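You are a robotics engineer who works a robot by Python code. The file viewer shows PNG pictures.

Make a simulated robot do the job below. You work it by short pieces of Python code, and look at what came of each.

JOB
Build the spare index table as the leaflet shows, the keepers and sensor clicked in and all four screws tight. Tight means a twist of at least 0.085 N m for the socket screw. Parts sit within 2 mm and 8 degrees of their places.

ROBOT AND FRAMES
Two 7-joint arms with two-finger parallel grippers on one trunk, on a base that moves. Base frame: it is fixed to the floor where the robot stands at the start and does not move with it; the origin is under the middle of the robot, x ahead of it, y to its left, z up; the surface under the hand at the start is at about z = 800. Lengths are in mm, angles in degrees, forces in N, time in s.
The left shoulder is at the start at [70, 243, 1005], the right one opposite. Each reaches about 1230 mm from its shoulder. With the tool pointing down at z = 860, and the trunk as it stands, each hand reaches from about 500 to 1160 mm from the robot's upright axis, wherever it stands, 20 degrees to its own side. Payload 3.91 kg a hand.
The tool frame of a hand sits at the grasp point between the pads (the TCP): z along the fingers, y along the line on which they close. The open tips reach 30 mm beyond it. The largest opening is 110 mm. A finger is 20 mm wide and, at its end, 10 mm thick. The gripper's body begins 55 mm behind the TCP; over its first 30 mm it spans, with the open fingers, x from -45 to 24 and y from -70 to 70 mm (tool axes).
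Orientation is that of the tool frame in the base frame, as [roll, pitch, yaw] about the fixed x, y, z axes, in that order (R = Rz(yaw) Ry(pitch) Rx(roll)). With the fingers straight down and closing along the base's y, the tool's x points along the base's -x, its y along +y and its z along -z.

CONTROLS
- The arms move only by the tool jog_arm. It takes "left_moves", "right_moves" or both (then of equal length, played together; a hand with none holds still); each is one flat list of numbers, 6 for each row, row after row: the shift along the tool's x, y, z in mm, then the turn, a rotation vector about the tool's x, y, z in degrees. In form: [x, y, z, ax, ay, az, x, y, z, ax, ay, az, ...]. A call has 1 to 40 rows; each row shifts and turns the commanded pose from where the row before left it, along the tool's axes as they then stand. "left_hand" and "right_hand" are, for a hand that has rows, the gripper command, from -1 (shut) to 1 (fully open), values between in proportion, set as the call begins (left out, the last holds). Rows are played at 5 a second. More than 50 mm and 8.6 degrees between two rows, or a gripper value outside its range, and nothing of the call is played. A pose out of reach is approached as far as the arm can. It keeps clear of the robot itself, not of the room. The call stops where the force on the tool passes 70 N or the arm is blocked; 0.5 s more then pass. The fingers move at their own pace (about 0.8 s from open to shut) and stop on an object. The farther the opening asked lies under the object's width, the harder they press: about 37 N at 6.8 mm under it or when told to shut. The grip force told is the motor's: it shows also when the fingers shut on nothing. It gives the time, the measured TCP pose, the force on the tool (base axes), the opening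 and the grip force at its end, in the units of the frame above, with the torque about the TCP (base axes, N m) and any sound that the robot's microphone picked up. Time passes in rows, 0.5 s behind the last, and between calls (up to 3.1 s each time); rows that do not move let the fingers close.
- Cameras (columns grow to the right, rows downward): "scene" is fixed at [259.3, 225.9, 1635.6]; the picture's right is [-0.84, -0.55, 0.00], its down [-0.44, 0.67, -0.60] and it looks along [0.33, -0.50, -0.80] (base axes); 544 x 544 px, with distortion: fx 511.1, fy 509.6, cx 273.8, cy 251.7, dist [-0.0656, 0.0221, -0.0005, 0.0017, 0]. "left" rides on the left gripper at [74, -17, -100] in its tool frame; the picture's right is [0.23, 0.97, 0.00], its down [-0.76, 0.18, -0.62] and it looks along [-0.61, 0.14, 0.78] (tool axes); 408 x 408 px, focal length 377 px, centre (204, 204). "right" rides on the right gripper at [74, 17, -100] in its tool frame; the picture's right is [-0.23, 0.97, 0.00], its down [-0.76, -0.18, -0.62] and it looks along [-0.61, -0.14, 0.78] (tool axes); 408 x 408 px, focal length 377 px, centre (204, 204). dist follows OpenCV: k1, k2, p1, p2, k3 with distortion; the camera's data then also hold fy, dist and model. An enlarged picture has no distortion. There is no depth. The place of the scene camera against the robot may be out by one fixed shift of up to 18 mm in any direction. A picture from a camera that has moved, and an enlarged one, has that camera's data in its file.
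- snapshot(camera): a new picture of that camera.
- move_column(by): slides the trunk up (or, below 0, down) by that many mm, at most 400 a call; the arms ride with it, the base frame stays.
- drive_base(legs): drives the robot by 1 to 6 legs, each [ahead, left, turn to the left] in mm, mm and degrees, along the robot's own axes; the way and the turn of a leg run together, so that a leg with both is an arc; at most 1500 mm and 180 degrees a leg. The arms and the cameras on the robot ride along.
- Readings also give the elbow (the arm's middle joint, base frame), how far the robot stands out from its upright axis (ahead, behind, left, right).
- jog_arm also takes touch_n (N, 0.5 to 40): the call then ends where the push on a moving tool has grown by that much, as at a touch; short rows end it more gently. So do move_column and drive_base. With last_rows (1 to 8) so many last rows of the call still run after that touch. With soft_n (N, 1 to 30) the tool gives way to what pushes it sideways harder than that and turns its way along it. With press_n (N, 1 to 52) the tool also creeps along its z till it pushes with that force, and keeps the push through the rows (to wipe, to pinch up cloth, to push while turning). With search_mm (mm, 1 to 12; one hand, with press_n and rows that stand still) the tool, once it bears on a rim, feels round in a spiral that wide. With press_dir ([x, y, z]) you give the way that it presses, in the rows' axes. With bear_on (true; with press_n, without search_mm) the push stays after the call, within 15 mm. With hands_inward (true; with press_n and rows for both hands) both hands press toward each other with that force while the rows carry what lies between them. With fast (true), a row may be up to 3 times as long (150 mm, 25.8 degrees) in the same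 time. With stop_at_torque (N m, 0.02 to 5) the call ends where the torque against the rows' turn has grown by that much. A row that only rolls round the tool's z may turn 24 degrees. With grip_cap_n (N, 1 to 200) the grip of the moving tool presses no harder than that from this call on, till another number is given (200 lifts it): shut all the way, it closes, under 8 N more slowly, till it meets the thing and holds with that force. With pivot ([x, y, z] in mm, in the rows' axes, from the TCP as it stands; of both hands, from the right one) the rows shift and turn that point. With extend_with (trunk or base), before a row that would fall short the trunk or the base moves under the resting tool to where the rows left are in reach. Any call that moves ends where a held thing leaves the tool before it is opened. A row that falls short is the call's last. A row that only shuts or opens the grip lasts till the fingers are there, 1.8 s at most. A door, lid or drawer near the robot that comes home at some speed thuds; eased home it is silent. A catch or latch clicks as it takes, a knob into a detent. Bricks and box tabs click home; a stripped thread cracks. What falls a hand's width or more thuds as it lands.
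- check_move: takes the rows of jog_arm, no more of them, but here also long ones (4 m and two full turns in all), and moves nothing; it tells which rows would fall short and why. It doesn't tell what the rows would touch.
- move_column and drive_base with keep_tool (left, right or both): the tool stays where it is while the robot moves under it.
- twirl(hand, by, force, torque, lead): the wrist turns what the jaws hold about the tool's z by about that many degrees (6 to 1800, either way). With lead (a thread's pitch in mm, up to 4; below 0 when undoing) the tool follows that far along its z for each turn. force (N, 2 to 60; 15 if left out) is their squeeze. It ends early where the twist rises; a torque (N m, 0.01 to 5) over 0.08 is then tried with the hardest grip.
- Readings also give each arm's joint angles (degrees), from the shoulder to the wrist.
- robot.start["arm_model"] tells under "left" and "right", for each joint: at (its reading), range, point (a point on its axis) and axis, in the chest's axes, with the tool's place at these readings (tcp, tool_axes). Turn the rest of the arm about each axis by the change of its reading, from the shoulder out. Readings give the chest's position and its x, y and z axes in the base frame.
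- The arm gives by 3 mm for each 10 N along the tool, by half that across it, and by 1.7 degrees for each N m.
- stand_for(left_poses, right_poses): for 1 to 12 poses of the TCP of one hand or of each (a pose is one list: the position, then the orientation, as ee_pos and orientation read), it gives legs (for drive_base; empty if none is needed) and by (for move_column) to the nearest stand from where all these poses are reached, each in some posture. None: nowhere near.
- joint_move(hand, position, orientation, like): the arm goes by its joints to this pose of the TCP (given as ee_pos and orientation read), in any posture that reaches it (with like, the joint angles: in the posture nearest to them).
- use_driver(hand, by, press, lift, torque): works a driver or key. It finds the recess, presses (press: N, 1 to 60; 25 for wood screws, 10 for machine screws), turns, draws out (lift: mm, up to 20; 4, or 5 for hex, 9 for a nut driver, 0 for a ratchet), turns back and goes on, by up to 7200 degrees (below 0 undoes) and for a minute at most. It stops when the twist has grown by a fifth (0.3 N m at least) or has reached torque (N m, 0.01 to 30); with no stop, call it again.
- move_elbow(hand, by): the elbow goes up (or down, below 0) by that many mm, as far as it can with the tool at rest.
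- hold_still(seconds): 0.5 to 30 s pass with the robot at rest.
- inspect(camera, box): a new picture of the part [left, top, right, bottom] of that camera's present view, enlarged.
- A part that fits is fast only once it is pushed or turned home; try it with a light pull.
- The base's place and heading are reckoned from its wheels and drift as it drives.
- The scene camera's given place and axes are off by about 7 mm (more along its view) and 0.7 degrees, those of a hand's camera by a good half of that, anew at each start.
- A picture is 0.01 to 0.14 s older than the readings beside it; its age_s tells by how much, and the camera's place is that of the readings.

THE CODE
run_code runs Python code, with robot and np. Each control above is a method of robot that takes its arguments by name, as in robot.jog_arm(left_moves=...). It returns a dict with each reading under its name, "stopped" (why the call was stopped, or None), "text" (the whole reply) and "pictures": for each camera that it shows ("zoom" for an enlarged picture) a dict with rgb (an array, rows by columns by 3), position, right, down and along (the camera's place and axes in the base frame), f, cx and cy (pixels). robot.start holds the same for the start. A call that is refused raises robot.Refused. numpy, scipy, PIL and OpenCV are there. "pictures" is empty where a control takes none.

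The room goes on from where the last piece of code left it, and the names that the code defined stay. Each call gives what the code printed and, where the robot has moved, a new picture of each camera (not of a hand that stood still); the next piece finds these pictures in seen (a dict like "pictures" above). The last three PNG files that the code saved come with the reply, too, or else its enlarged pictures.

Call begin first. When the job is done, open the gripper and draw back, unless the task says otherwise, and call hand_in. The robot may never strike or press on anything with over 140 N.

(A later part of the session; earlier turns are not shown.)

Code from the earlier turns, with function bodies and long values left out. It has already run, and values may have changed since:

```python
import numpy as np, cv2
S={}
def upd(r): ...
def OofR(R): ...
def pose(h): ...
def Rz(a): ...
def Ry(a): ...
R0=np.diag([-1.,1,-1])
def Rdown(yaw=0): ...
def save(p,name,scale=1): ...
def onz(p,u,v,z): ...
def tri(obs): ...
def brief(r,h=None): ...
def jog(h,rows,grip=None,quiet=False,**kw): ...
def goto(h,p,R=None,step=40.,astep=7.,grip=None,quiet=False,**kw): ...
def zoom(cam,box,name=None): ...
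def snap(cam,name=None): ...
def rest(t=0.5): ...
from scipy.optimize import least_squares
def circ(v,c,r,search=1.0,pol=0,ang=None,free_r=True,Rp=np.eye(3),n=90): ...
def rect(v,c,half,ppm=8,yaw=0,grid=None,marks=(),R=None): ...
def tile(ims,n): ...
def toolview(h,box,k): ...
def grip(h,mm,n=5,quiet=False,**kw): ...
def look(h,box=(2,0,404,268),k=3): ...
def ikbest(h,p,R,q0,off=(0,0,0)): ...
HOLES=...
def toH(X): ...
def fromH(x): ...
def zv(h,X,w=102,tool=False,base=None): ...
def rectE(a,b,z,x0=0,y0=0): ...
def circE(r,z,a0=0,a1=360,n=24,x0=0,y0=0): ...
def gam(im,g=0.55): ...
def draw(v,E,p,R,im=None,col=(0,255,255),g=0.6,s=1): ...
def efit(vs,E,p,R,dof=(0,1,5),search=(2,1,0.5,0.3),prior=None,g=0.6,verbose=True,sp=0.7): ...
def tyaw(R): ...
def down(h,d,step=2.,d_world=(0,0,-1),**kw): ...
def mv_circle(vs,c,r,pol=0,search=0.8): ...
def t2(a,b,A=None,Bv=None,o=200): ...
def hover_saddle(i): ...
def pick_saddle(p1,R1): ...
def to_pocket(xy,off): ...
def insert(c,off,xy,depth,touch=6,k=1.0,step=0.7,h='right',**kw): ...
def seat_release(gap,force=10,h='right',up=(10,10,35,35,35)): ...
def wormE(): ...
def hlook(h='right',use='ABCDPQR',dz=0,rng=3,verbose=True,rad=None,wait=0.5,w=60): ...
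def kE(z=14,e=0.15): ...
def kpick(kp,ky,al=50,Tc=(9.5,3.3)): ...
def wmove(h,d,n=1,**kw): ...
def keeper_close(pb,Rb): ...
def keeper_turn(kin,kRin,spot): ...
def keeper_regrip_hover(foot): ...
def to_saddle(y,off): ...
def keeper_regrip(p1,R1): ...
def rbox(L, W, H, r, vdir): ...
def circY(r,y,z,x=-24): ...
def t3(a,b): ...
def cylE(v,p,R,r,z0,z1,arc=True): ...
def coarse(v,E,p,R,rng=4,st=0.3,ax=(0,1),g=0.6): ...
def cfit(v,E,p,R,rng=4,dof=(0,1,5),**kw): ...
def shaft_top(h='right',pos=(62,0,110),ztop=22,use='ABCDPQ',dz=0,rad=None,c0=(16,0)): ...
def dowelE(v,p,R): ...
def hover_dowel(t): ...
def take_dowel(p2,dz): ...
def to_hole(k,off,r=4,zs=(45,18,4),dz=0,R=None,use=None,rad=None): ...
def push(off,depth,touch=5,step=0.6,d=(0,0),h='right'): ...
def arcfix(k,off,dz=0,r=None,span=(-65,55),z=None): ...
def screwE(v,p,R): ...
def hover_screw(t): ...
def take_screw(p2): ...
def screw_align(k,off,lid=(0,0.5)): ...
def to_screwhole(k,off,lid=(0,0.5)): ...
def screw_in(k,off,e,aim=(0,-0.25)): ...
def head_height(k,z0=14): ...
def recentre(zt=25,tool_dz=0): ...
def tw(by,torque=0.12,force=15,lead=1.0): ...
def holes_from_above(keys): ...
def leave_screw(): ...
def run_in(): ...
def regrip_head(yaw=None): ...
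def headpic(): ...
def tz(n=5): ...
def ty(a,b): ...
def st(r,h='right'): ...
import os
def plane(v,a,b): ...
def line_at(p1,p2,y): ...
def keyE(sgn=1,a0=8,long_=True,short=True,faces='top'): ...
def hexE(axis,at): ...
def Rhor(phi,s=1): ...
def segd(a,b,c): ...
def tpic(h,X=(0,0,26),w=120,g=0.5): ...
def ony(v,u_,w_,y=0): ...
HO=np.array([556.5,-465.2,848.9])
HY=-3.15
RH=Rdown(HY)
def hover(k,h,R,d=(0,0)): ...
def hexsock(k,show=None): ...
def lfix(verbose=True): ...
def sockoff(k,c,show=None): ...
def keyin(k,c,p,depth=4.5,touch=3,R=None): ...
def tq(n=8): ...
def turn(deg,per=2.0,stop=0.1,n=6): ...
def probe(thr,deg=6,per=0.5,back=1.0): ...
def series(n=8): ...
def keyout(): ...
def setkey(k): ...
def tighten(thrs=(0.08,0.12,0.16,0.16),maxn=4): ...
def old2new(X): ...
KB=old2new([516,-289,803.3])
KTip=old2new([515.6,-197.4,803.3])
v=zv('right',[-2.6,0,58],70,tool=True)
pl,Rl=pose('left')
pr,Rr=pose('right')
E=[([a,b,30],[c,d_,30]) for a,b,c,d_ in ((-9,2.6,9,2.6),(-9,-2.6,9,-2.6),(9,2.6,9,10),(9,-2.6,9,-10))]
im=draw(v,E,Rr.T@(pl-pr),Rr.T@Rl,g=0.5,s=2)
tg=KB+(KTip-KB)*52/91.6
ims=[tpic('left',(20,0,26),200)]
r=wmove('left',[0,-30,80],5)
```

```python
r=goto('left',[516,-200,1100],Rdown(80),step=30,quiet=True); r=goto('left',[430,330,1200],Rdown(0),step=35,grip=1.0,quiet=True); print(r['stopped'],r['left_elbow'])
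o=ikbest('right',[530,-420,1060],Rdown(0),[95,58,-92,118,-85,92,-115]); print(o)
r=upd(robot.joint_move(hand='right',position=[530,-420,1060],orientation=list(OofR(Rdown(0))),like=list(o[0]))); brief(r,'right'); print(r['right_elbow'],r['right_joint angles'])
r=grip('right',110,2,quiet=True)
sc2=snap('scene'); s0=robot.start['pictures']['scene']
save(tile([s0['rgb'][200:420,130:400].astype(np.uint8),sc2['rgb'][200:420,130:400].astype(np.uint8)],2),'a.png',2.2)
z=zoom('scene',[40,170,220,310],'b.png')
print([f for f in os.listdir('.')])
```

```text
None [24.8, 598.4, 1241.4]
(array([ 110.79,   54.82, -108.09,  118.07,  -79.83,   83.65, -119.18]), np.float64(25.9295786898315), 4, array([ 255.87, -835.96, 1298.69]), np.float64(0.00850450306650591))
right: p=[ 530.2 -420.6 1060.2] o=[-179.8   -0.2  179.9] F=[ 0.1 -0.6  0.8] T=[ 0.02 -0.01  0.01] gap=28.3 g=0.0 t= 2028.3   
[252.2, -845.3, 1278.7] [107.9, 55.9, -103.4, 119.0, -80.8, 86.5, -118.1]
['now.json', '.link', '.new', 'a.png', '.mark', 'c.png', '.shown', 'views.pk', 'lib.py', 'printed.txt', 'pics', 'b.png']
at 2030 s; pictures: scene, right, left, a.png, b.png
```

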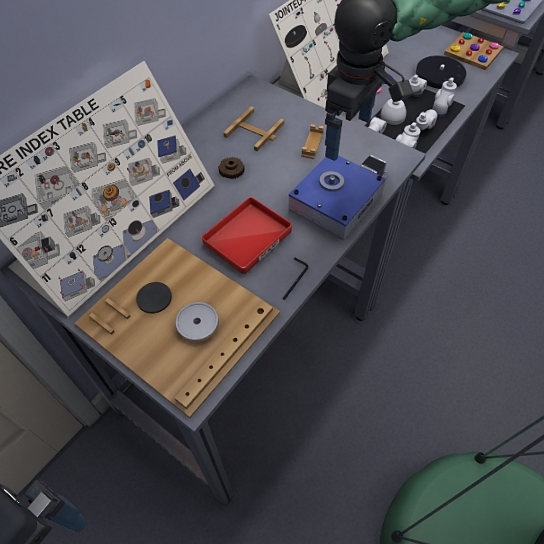

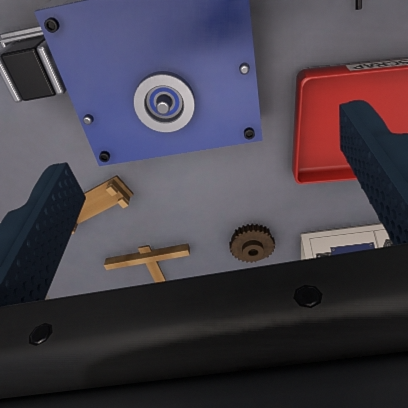

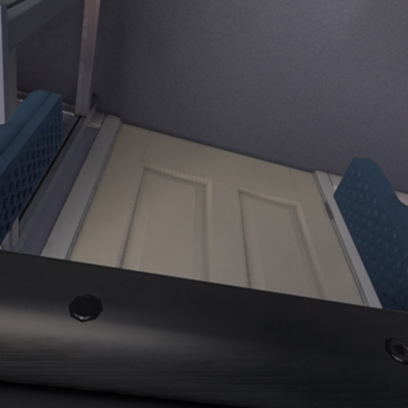

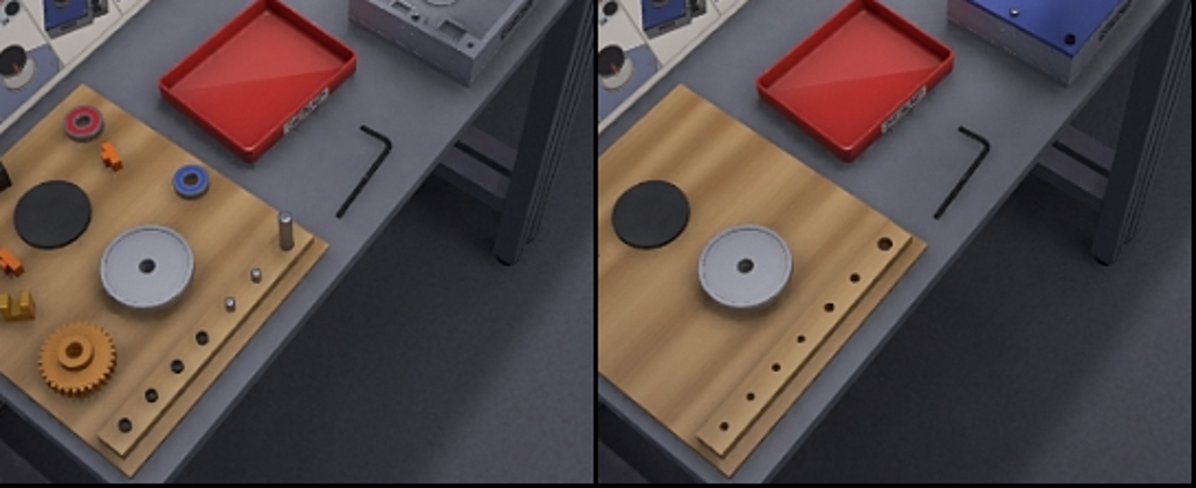

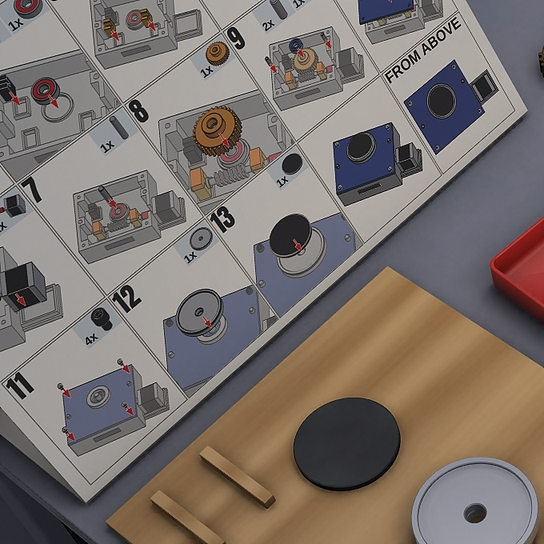

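```python
r=goto('right',[640,-70,1020],Rdown(0),step=30); print(r['right_elbow'],r['right_joint angles'])
P1=look('right',(2,0,404,268),3); save(gam(P1['rgb'],0.7),'a.png')
r=goto('right',[580,-50,900],Rdown(0),step=20,quiet=True)
P2=look('right',(2,0,404,268),3); save(gam(P2['rgb'],0.7),'b.png')
```

```text
right: p=[ 638.6  -68.2 1019.8] o=[-179.8    0.   179.9] F=[-0.7  0.2  0.8] T=[0.01 0.01 0.01] gap=110.0 g=0.1 t= 2033.2   {"right joints allow a turn about the tool's z of": [300.0, -60.0]}
[452.8, -538.1, 1281.3] [101.3, 16.8, -101.3, 92.1, -79.8, 81.5, -106.3]
at 2036 s; pictures: scene, right, a.png, b.png
```

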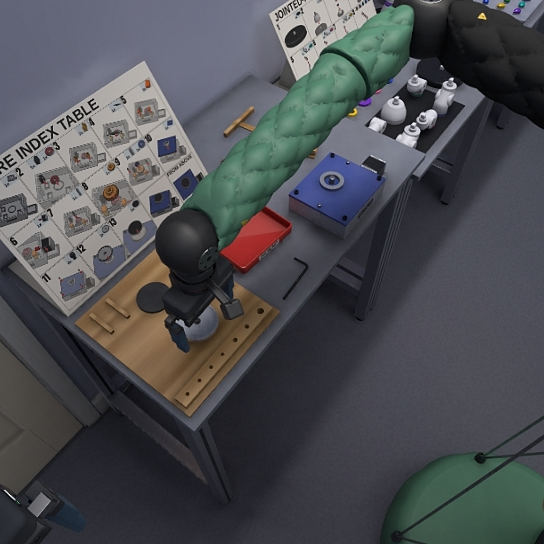

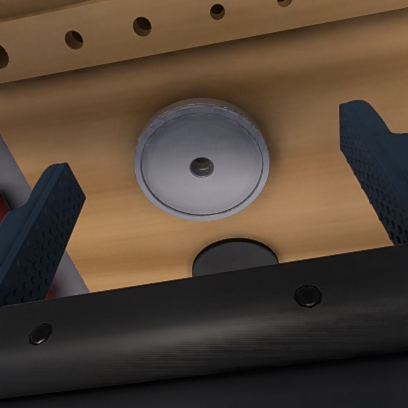

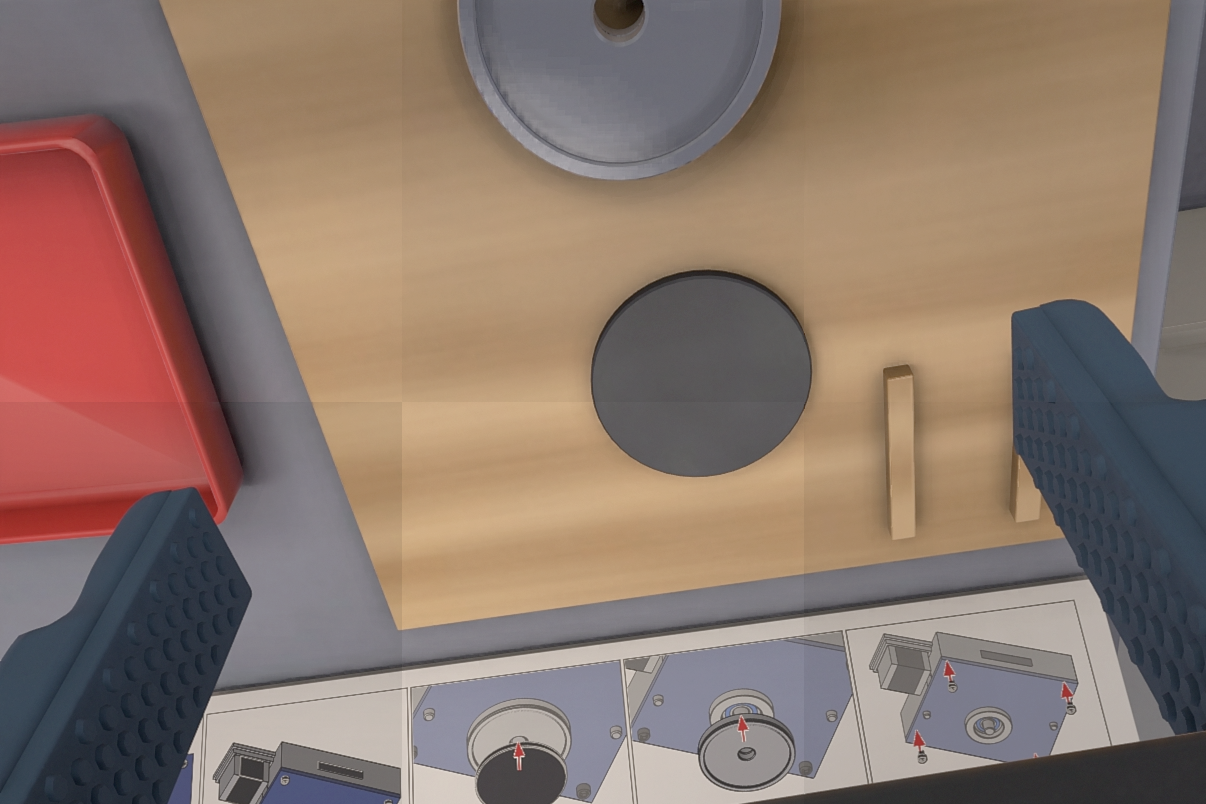

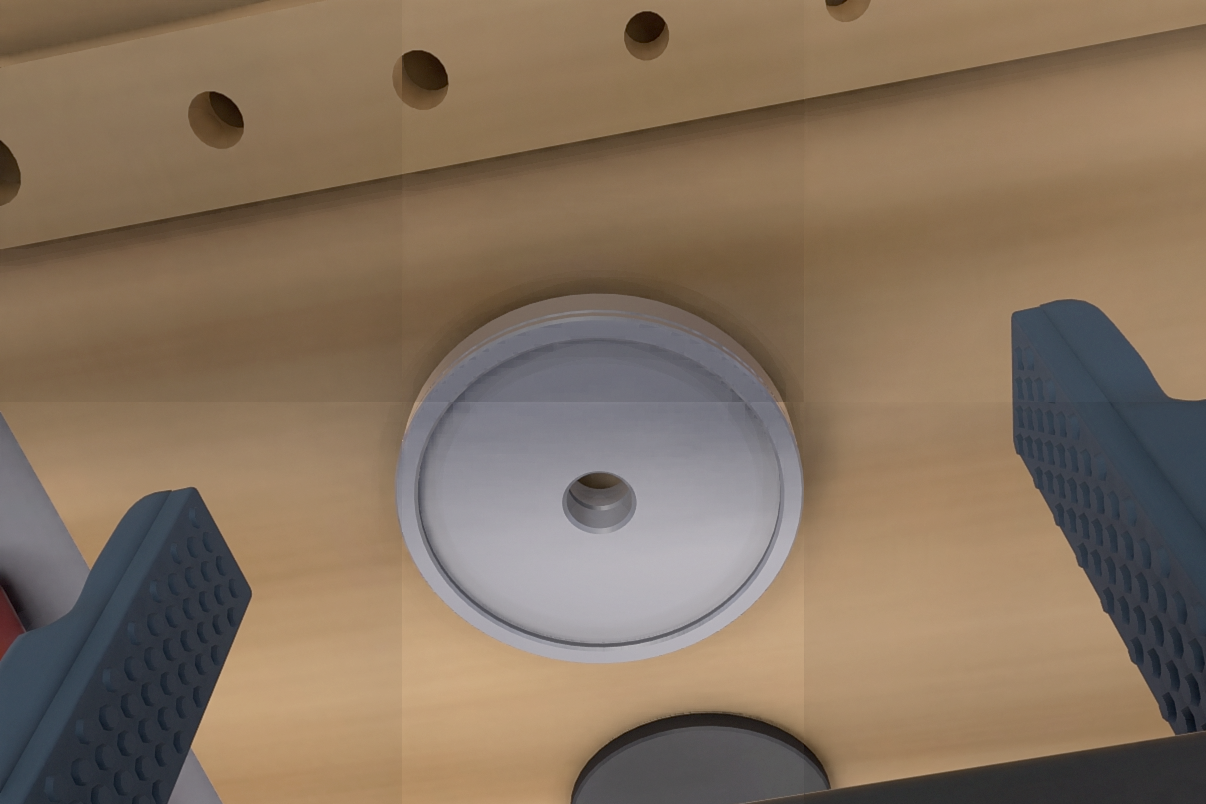

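```python
r=goto('right',[560,-50,960],Rdown(0),step=20,quiet=True)
r=goto('right',[520,-50,900],Rdown(0)@Ry(-30),step=15,astep=4,touch_n=5); print(r['right_elbow'],r['right_joint angles'])
P3=look('right',(60,20,360,290),4); save(gam(P3['rgb'],0.7),'a.png')
r=goto('right',[600,-70,990],Rdown(0),step=20,quiet=True)
r=goto('right',[700,-130,980],Rdown(0)@Ry(-5),step=20,quiet=True)
P4=look('right',(2,40,404,300),3); save(gam(P4['rgb'],0.8)[::-1,::-1],'b.png')
```

```text
right: p=[518.8 -49.8 901.1] o=[-179.9   29.9 -179.6] F=[-0.4 -0.7  0.1] T=[ 0.   -0.03  0.01] gap=110.0 g=0.0 t= 2040.5   {"right joints allow a turn about the tool's z of": [290.0, -120.0]}
[460.2, -507.7, 1277.2] [101.5, 13.5, -114.5, 116.3, -120.5, 73.8, -68.9]
at 2045 s; pictures: scene, right, a.png, b.png
```

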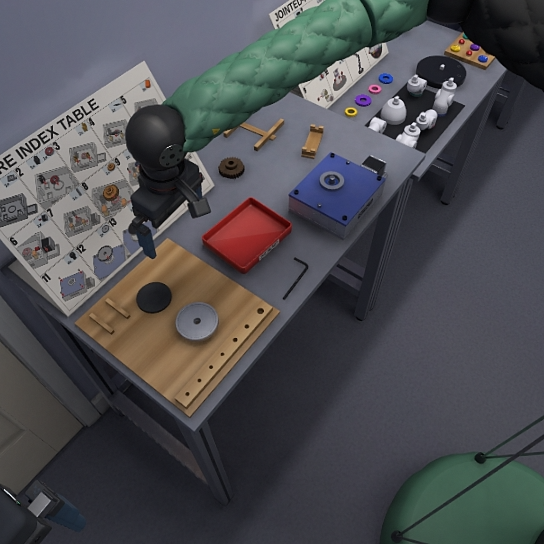

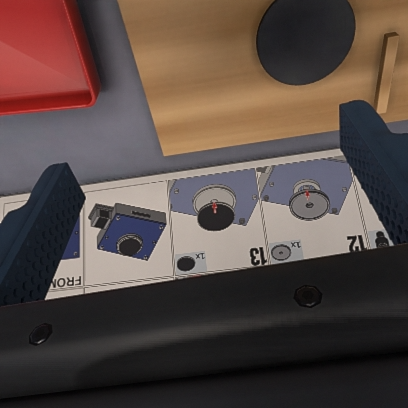

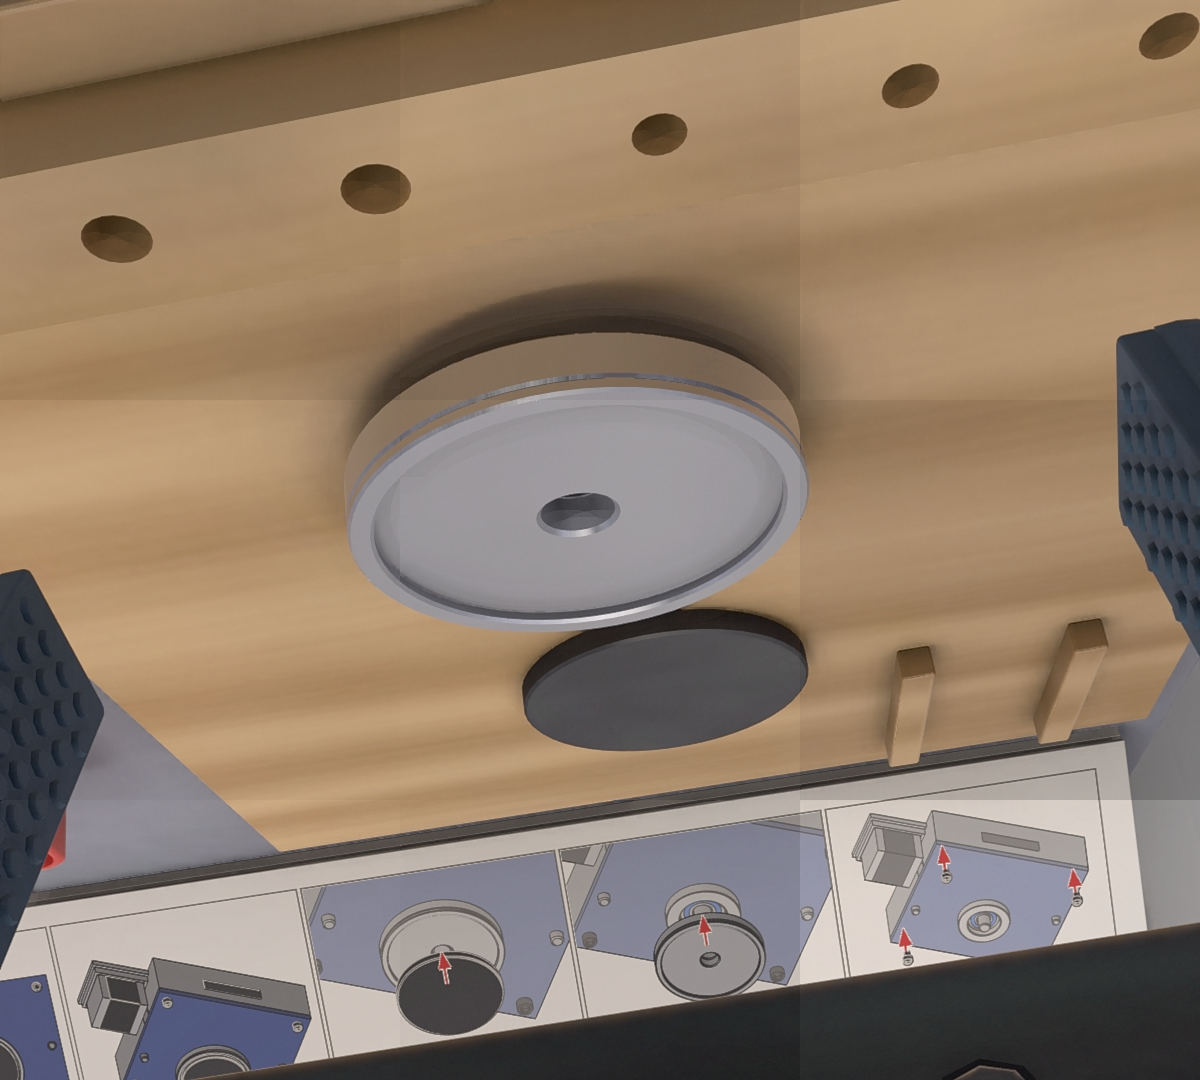

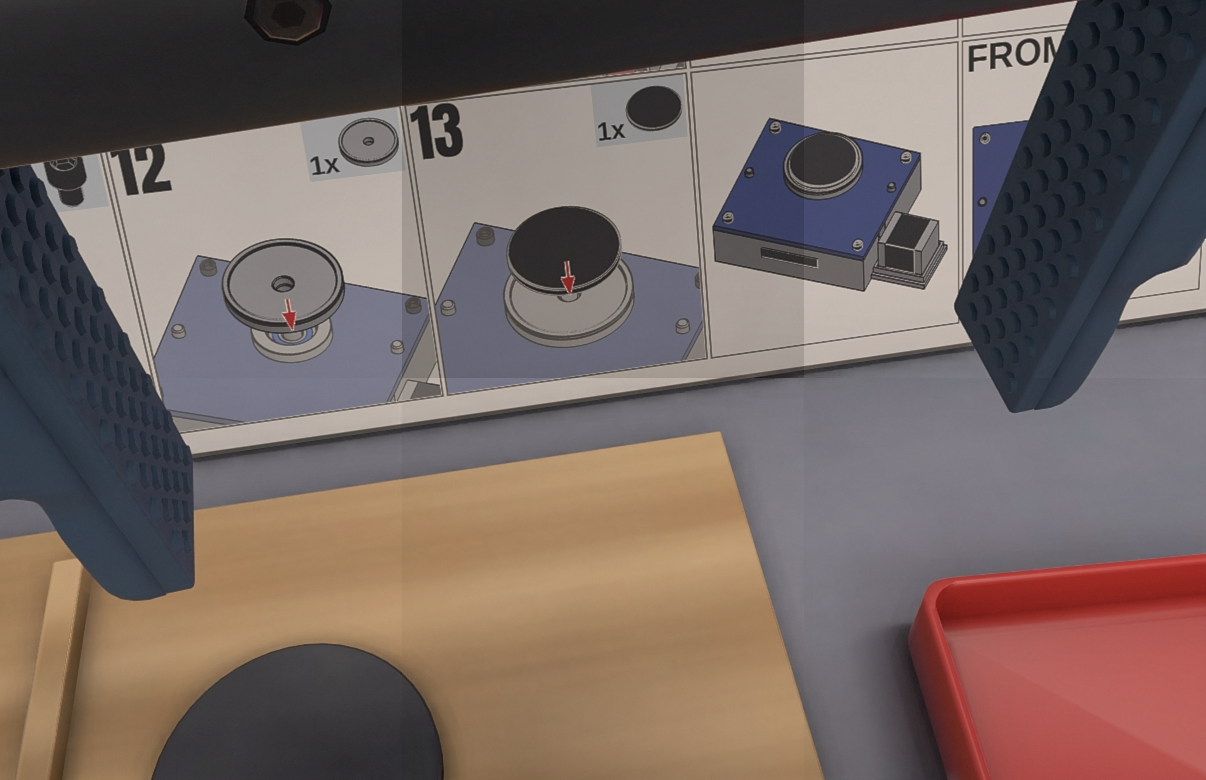

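```python
def conefit(obs,c0,r0):
    def fn(x):
        return np.concatenate([[np.linalg.norm(onz(v,a,b,x[2])[:2]-x[:2])-x[3] for a,b in pts] for v,pts in obs])
    s=least_squares(fn,list(c0)+[r0]); return s.x,np.abs(s.fun).max()
print('hole',tri([(P2,599.5,502),(P3,578.5,515)]))
hc=tri([(P2,599.5,502),(P3,578.5,515)])[0]
def multi(vs,c,r,dz=(-3,3),s=0.6,ang=None):
    out=[]
    for z in np.arange(c[2]+dz[0],c[2]+dz[1]+.01,1.0):
        out.append([z]+[circ(v,[c[0],c[1],z],r,s,ang=ang) for v in vs])
    return out
print('rim outer',conefit([(P2,[(397,492),(803,490),(600,662),(600,319),(455,603),(750,604)]),(P3,[(349,535),(808,487),(540,631),(610,387),(400,602),(720,590)])],hc+[0,0,2],38))
print('rim inner',conefit([(P2,[(415,492),(785,490),(600,648),(600,339)]),(P3,[(371,533),(788,487),(540,619),(610,404)])],hc+[0,0,2],35))
print('hole',conefit([(P2,[(563,502),(636,502),(600,471),(600,533)]),(P3,[(537,518),(620,511),(581,492),(576,537)])],hc,7))
print('mat top',conefit([(P1,[(592,378),(811,372),(697,476),(705,276)]),(P3,[(525,708),(808,670),(635,751),(700,625)]),(P2,[(710,726)])],[716,-60,812],35))
for z in (805,807,809,811,813,815,817,819):
    print(z,np.linalg.norm(onz(P3,610,332,z)[:2]-hc[:2]),np.linalg.norm(onz(P2,600,293,z)[:2]-hc[:2]),onz(P3,700,608,z))
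```

```text
hole (array([612.96, -58.64, 825.4 ]), [0.12, 0.12])
rim outer (array([612.72, -58.44, 827.72,  37.44]), np.float64(1.0988456028452944))
rim inner (array([613.41, -58.58, 826.98,  34.  ]), np.float64(0.5323748442365712))
hole (array([613.12, -58.67, 825.34,   6.93]), np.float64(0.19416916614001245))
mat top (array([719.98, -57.63, 813.14,  33.6 ]), np.float64(1.1159297976743119))
805 21.677195838025963 32.40910043426912 [695.82 -45.68 805.  ]
807 24.0913990137742 33.22628020488262 [691.82 -45.47 807.  ]
809 26.549861673056714 34.04346083778992 [687.82 -45.26 809.  ]
811 29.04134577895498 34.86064227235091 [683.82 -45.06 811.  ]
813 31.558031241254817 35.677824453481136 [679.82 -44.85 813.  ]
815 34.09433777582466 36.49500733103014 [675.82 -44.65 815.  ]
817 36.64619164793048 37.312190859240424 [671.82 -44.44 817.  ]
819 39.210557476252355 38.12937499627755 [667.82 -44.23 819.  ]
at 2045 s; pictures: none, as the robot has not moved
```

```python
r=goto('right',[620,-250,1020],Rdown(0),step=30,quiet=True)
res=[];sh=[]
for P,yw in (([-10,0,110],0),([10,0,95],-90)):
    r=goto('right',fromH(P),Rdown(HY+yw),step=25,quiet=True); st(r)
    c=lfix(False); X=fromH([16,0,22]); v=zv('right',X,50,base=c)
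    E=circE(4.9,0)
    for rr in (5.0,):
        f=circ(v,X,rr,1.0)
    sh.append(gam(rect(v,X,9,24,yaw=HY,grid=2),0.9)); res.append(v); print(toH(c[0]),toH(f[0]),f[1:],c[0]-pose('right')[0])
save(tile(sh,2),'a.png',1.3)
```

```text
None {} p [548.8, -463.9, 956.5] el [243.0, -856.5, 1251.4] J [103.8, 57.9, -111.1, 116.7, -87.8, 78.1, -119.6] F [0.7, 0.4, 0.8] gap 110.0
[ -8.48   0.44 109.35] [16.3   0.45 22.  ] (np.float64(4.9779937707573465), 0.5333333333333333) [-0.65 -0.29  1.25]
None {} p [566.0, -467.0, 944.8] el [254.1, -844.9, 1250.0] J [104.3, 56.6, -112.5, 114.2, -87.2, 77.0, -31.1] F [-0.5, -0.1, 0.2] gap 110.0
[ 9.26 -0.93 97.51] [15.95 -0.16 22.  ] (np.float64(4.416792768899514), 0.8666666666666667) [-0.1   0.37  1.41]
at 2053 s; pictures: scene, right, a.png
```

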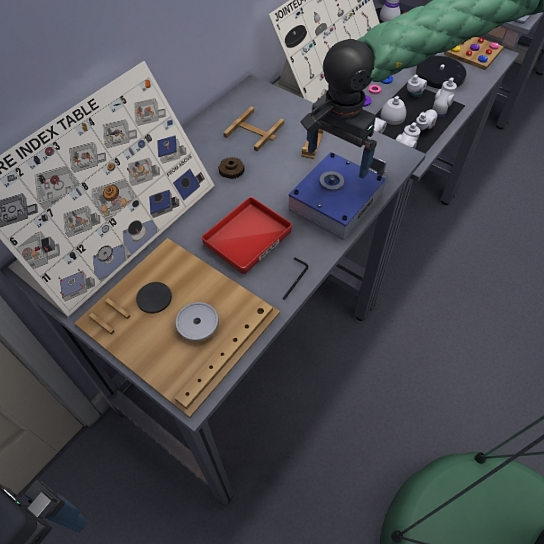

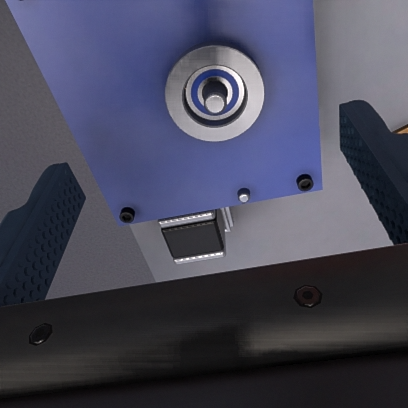

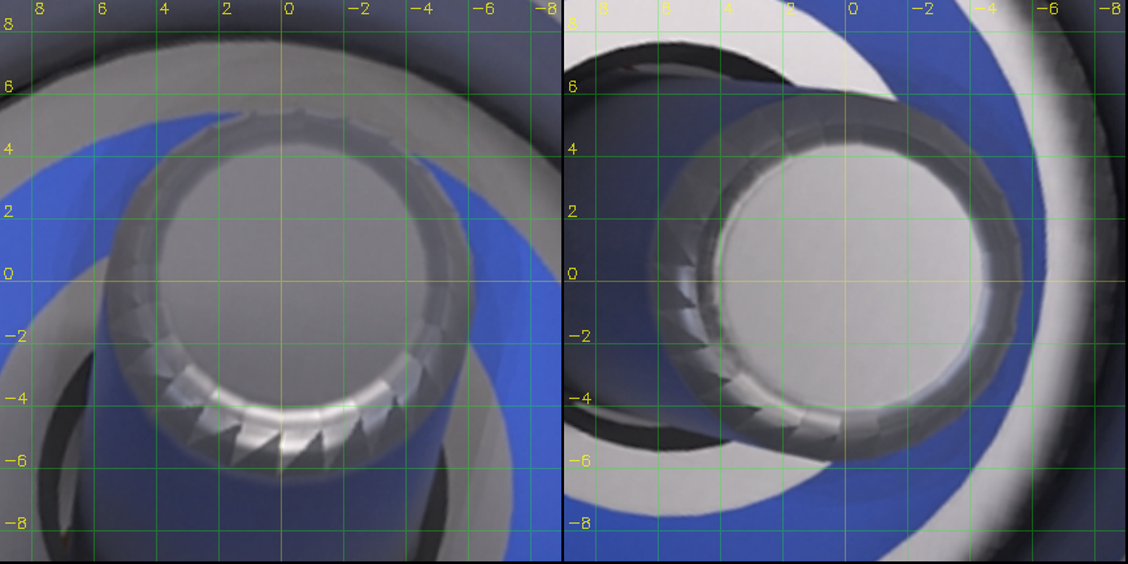

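```python
r=goto('right',[600,-300,1000],RH,step=30,quiet=True)
r=goto('right',[613,-58.6,930],RH,step=25,quiet=True,grip=2*98/110-1); st(r)
r=goto('right',[613,-58.6,868],RH,step=10,quiet=True,touch_n=4); st(r)
v=look('right',(40,0,372,268),3)
for z in (826.5,827.5,828.5):
    print(z,circ(v,[613,-58.6,z],37.3,1.2,ang=(-80,80)),circ(v,[613,-58.6,z],34.3,1.2))
print(circ(v,[613,-58.6,825.4],6.9,1.2))
save(gam(v['rgb'],0.7),'a.png'); save(gam(rect(v,[613,-58.6,827.5],44,11,grid=10),0.8),'b.png')
```

```text
None {} p [612.0, -58.1, 930.7] el [458.2, -530.2, 1243.0] J [97.2, 15.8, -105.3, 94.7, -84.5, 76.1, -99.1] F [-0.2, 0.3, -0.4] gap 98.1
None {} p [615.4, -58.6, 867.1] el [464.8, -521.6, 1207.4] J [93.3, 15.1, -107.3, 93.4, -88.5, 72.9, -99.4] F [0.0, 0.4, -0.9] gap 98.1
826.5 (array([612.49, -57.73, 826.5 ]), np.float64(37.25105906258508), 0.3111111111111111) (array([613.3 , -58.85, 826.5 ]), np.float64(35.19762166348679), 0.4)
827.5 (array([613.01, -57.4 , 827.5 ]), np.float64(36.898272939314595), 0.2222222222222222) (array([612.78, -58.67, 827.5 ]), np.float64(34.94617072974227), 0.4222222222222222)
828.5 (array([614.42, -58.96, 828.5 ]), np.float64(37.704113078408945), 0.9333333333333333) (array([614.54, -58.95, 828.5 ]), np.float64(33.40391777582468), 0.9777777777777777)
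(array([614.75, -59.24, 825.4 ]), np.float64(6.229577659476649), 0.5111111111111111)
at 2062 s; pictures: scene, right, a.png, b.png
```

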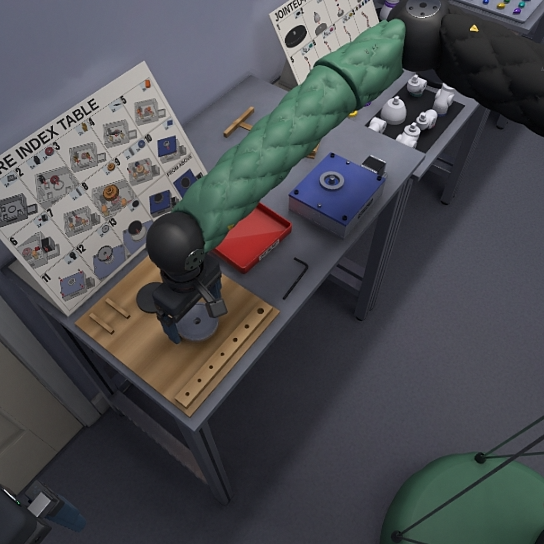

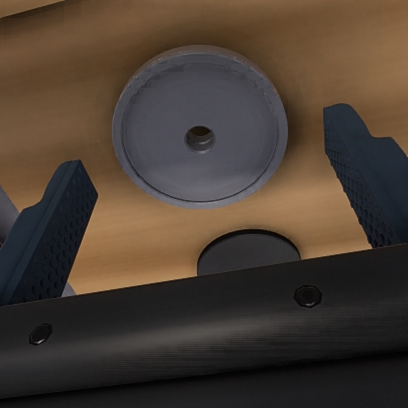

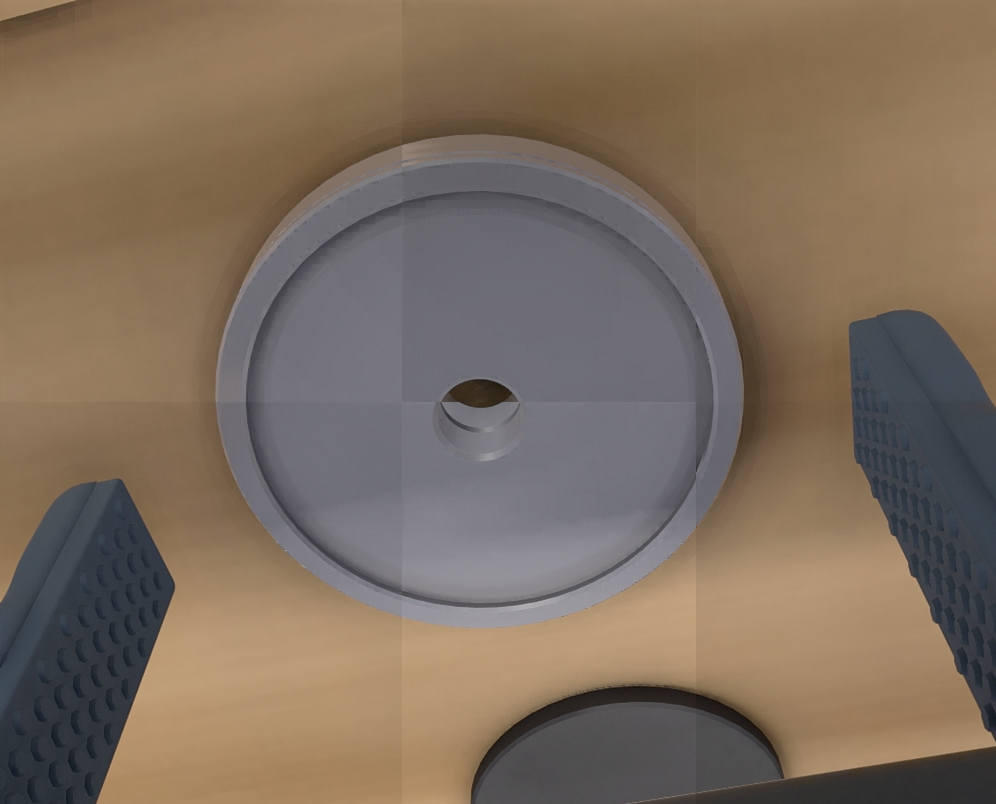

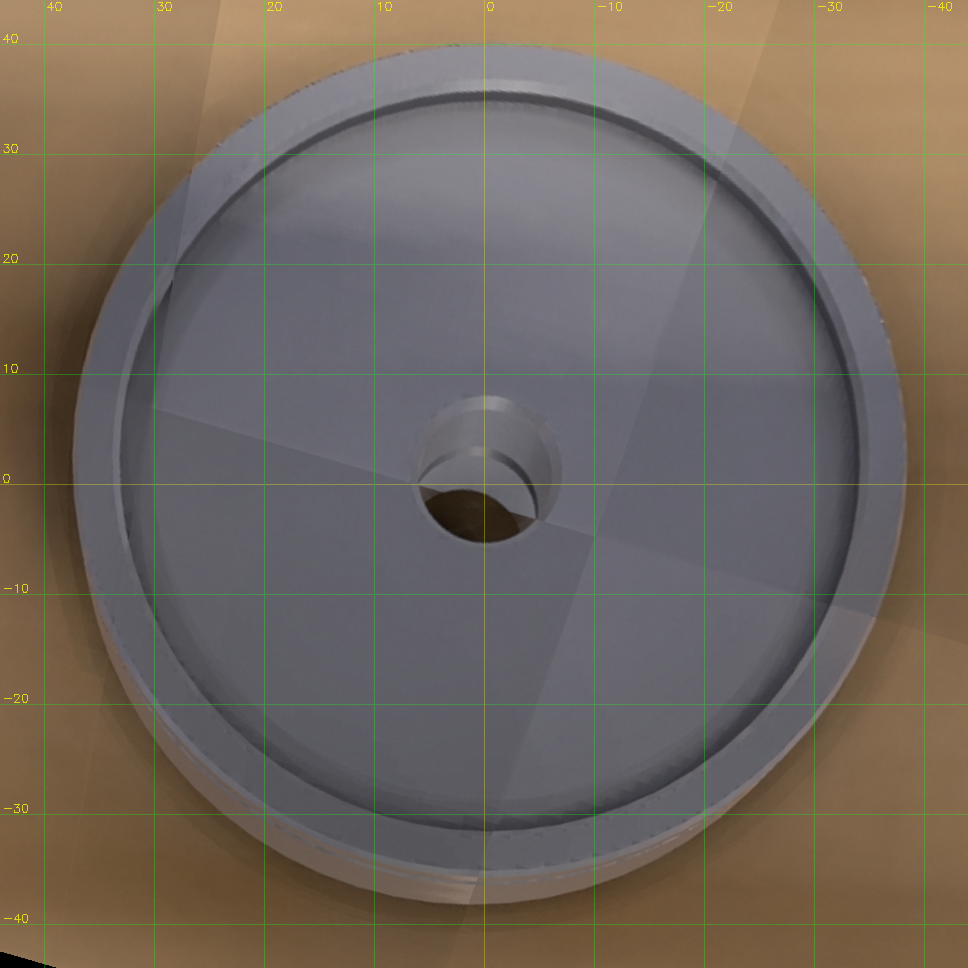

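```python
r=goto('right',[614.4,-58.95,845.5],RH,step=3,touch_n=3)
r=grip('right',84,3,quiet=True); r=jog('right',[[0]*6]*8,grip=-1.0,grip_cap_n=20)
pg=pose('right')[0].copy()
r=wmove('right',[0,0,12],6); rest(1); print(S['right_mean force'],S['right_finger_gap'])
TP=toolview('right',(40,0,372,268),3); save(gam(TP['rgb'],0.7),'a.png')
z0=pg[2]-828.5
for dz in (-1,0,1):
    print(z0+dz,circ(TP,[0,0,z0+dz],37.7,1.2,ang=(110,250)),circ(TP,[0,0,z0+dz],33.5,1.2))
```

```text
right: p=[615.7 -61.6 845.2] o=[179.6   0.  176.4] F=[ 0.7 -0.2  1.1] T=[0.01 0.02 0.  ] gap=98.1 g=0.1 t= 2063.9   {"right joints allow a turn about the tool's z of": [270.0, -70.0]}
right: p=[614.7 -58.9 846.2] o=[179.9  -0.3 176.5] F=[ 0.   0.5 -0.1] T=[ 0.02 -0.02  0.03] gap=76.2 g=18.4 t= 2067.3   {"right joints allow a turn about the tool's z of": [270.0, -70.0]}
right: p=[614.7 -58.9 858.5] o=[179.9  -0.3 176.5] F=[ 0.5 -0.1 -1.5] T=[-0.01 -0.01  0.03] gap=76.2 g=17.8 t= 2068.9   {"right joints allow a turn about the tool's z of": [270.0, -70.0]}
[-0.16, -0.04, -1.03] 76.2
16.700000000000045 (array([-0.07,  0.21, 16.7 ]), np.float64(37.49871299380209), 1.0) (array([ 0.16,  0.33, 16.7 ]), np.float64(33.38683734874405), 0.9777777777777777)
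17.700000000000045 (array([-0.72,  0.05, 17.7 ]), np.float64(37.79939639096656), 1.0) (array([-0.48,  0.17, 17.7 ]), np.float64(33.65971389905445), 0.9777777777777777)
18.700000000000045 (array([-1.36, -0.11, 18.7 ]), np.float64(38.101933619600466), 1.0) (array([-1.12,  0.01, 18.7 ]), np.float64(33.93279590488041), 0.9888888888888889)
at 2070 s; pictures: scene, right, a.png
```

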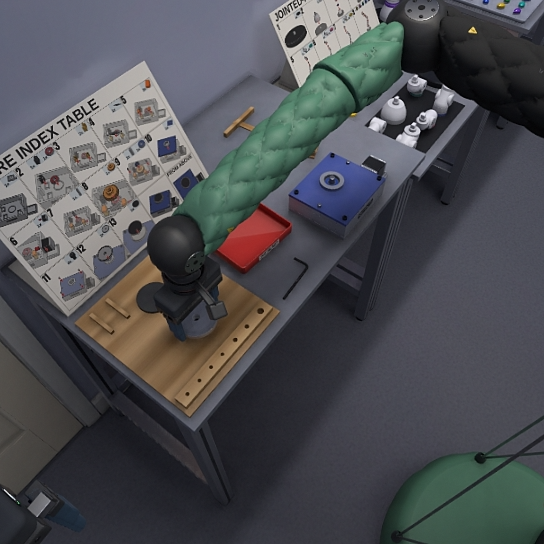

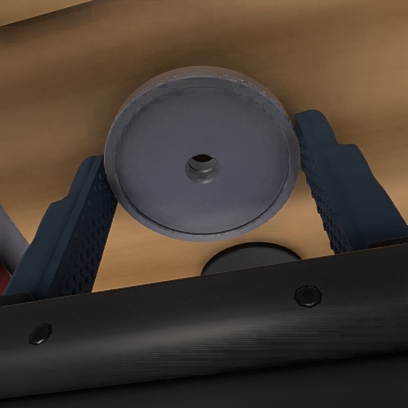

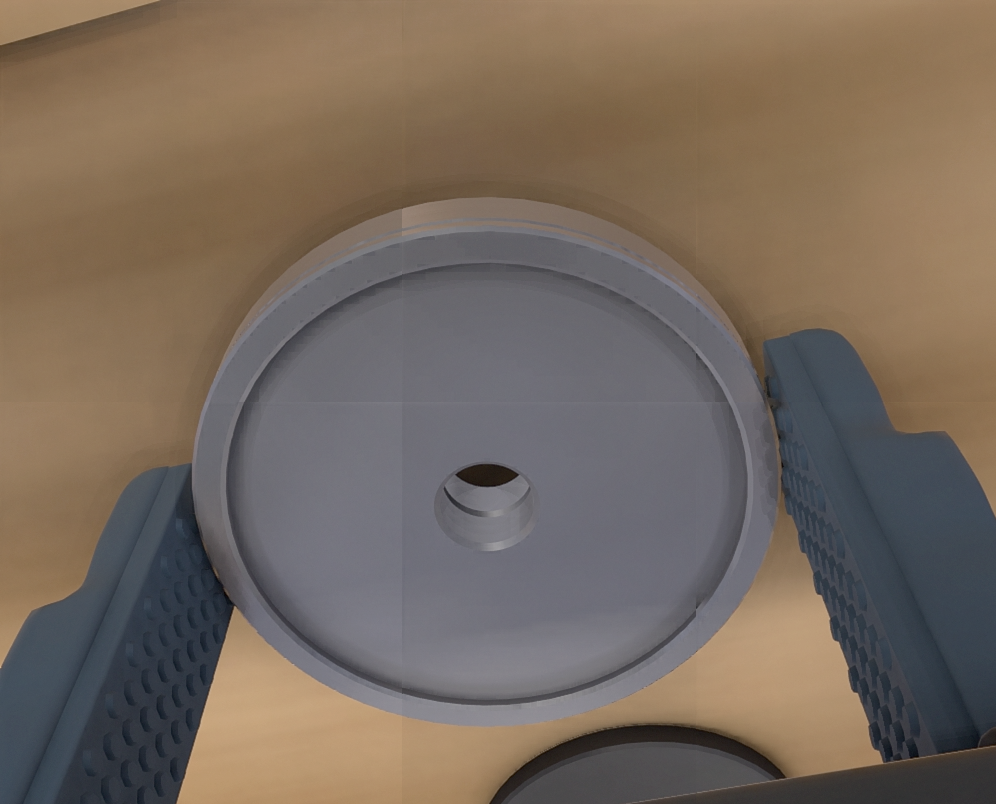

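```python
OFF=np.array([-0.8,0.05,38.7]); Rg=pose('right')[1].copy(); tiltg=Rg.T@np.array([0,0,-1.]); print(tiltg)
r=goto('right',[614,-60,960],None,step=15,quiet=True); st(r); assert r['right_finger_gap']>74
SH=np.array([16.15,-0.25])
r=goto('right',fromH([SH[0],SH[1],70])-RH@OFF,RH,step=20,quiet=True); st(r); assert r['right_finger_gap']>74
r=goto('right',fromH([SH[0],SH[1],27])-RH@OFF,RH,step=6,quiet=True,touch_n=3); st(r)
def lfix2(E,name=None):
    v=look('right',(2,0,404,290),3)
    p,R=cfit(v,E,HO,Rz(HY),rng=2.5,dof=(0,1,5),verbose=False); p,R=efit(v,E,p,R,dof=(0,1,2,5),search=(0.6,0.4,0.3))
    M=Rz(HY)@R.T; tp=HO+M@(v['tp']-p); tR=M@v['tR']
    if name: save(draw(v,E,p,R),name)
    print('held',toH(tp+tR@OFF),'tilt',tR[:2,2]*57.3,'corr',tp-v['tp'])
    return tp,tR
E2=rectE(140,160,6,0,0.4)
for k in 'ABCD': E2+=circE(5,11.7,x0=HOLES[k][0][0],y0=HOLES[k][0][1])
c=lfix2(E2,'a.png')
```

```text
[-0.01 -0.    1.  ]
None {} p [613.7, -60.0, 958.5] el [455.4, -532.6, 1257.8] J [98.6, 16.3, -104.0, 95.0, -82.7, 77.4, -99.6] F [-0.1, -0.2, -1.4] gap 75.5
None {} p [573.6, -466.6, 957.6] el [251.0, -847.8, 1249.0] J [103.7, 56.6, -110.3, 113.2, -86.4, 78.6, -122.1] F [-0.8, -0.7, -1.6] gap 75.5
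None {} p [572.7, -467.0, 915.6] el [258.6, -849.4, 1229.1] J [100.5, 56.5, -111.2, 113.3, -90.1, 75.9, -121.2] F [-0.1, -0.3, -1.6] gap 75.5
fit dx [ 0.31  0.07 -0.44  0.    0.    0.12] inl 0.77 p [ 558.06 -464.53  848.46] o [ 0.    0.   -3.14]
held [15.95 -1.44 28.35] tilt [0.3  0.08] corr [-1.56 -0.68  0.44]
at 2079 s; pictures: scene, right, a.png
```

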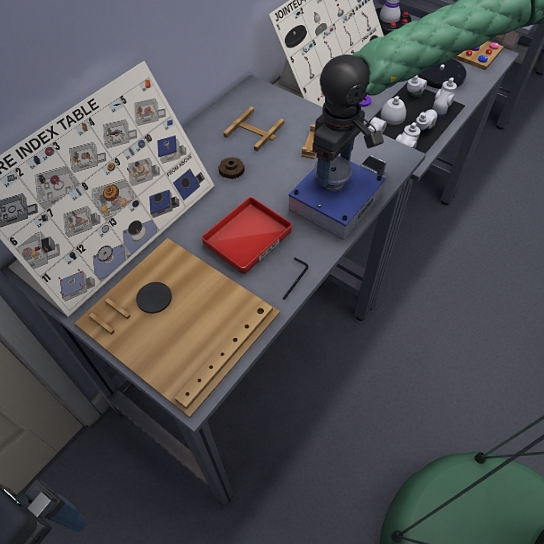

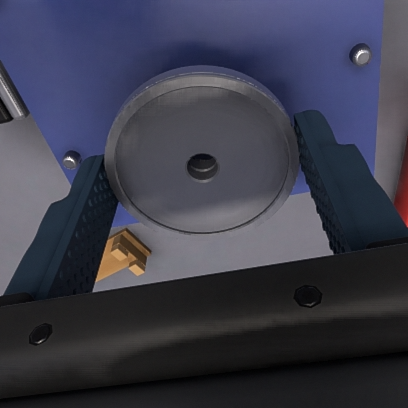

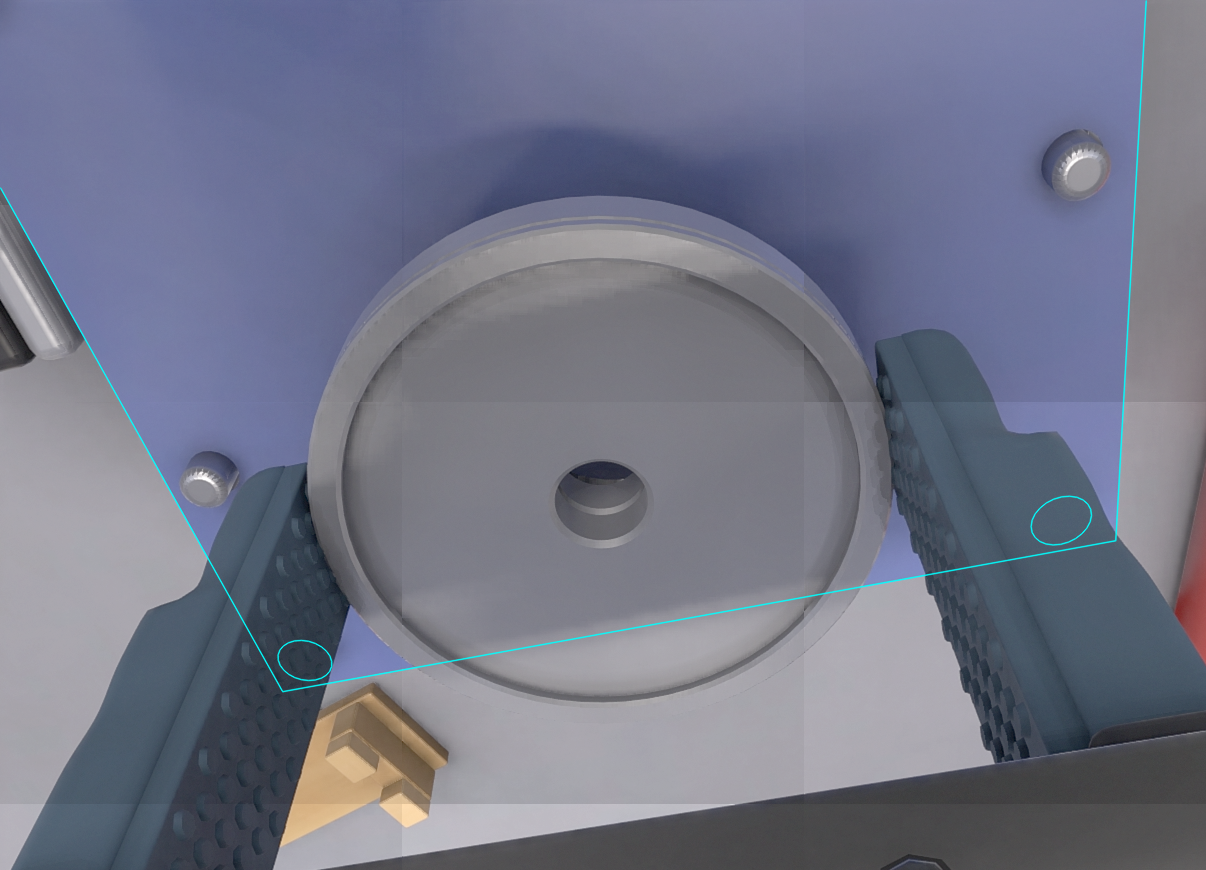

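```python
TP2=toolview('right',(40,0,372,268),3)
# platter frame: z up, origin at the centre of the rim's top; x away from the camera
EP=circE(37.8,0,-75,75,n=30)+circE(37.6,0,130,230,n=20)+circE(33.66,0,100,260,n=30)+circE(38,-11,140,220,n=16)
for z in np.arange(-13,-8,0.5): print(z,end=' '); f=circ(TP,[-0.6,0.1,17.7-z],38,0.4,ang=(-40,40),free_r=False); print(f[0][0].round(2),f[2],end=' | ')
print()
EP=circE(37.8,0,-75,75,n=30)+circE(33.66,0,100,260,n=30)+circE(38,-10,140,220,n=16)+circE(6.1,-3.3,100,260,n=10)
pa,Ra=efit(TP,EP,np.array([-0.6,0.1,17.7]),R0,dof=(0,1,2,3,4),search=(0.8,0.5,0.3))
best=None
for ty in (-6,-3,0,3,6):
    pb,Rb=efit(TP2,EP,pa,Ra@Ry(ty),dof=(0,1,2,3,4),search=(1.0,0.5,0.3))
save(tile([draw(TP,EP,pa,Ra)[170:760,160:820],gam(TP2['rgb'],0.6)[170:760,160:820]],2),'a.png')
```

```text
-13.0 -0.76 0.34444444444444444 | -12.5 -1.48 0.45555555555555555 | -12.0 -1.38 0.9777777777777777 | -11.5 -1.23 1.0 | -11.0 -1.09 1.0 | -10.5 -0.94 1.0 | -10.0 -0.79 1.0 | -9.5 -0.64 1.0 | -9.0 -0.5 1.0 | -8.5 -0.35 1.0 | 
fit dx [ 0.02  0.08 -0.15 -0.32 -0.58  0.  ] inl 0.92 p [-0.62  0.18 17.85] o [179.68   0.58 180.  ]
fit dx [ 0.18 -0.11 -0.94 -1.6   3.59  0.  ] inl 0.8 p [-0.91  0.06 18.77] o [ 178.08    2.99 -179.96]
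fit dx [ 0.25 -0.13 -1.07 -1.36  0.75  0.  ] inl 0.8 p [-0.93  0.05 18.9 ] o [178.32   2.83 179.99]
fit dx [ 0.31 -0.13 -1.1  -1.22 -2.18  0.  ] inl 0.78 p [-0.94  0.04 18.95] o [178.46   2.75 179.96]
fit dx [ 0.31 -0.08 -0.97 -0.6  -3.97  0.  ] inl 0.72 p [-0.89  0.09 18.83] o [179.08   1.55 179.97]
fit dx [-0.17  0.25 -0.46  1.08  1.03  0.  ] inl 0.64 p [-0.4   0.43 18.29] o [-179.24   -6.45 -179.97]
at 2079 s; pictures: a.png
```

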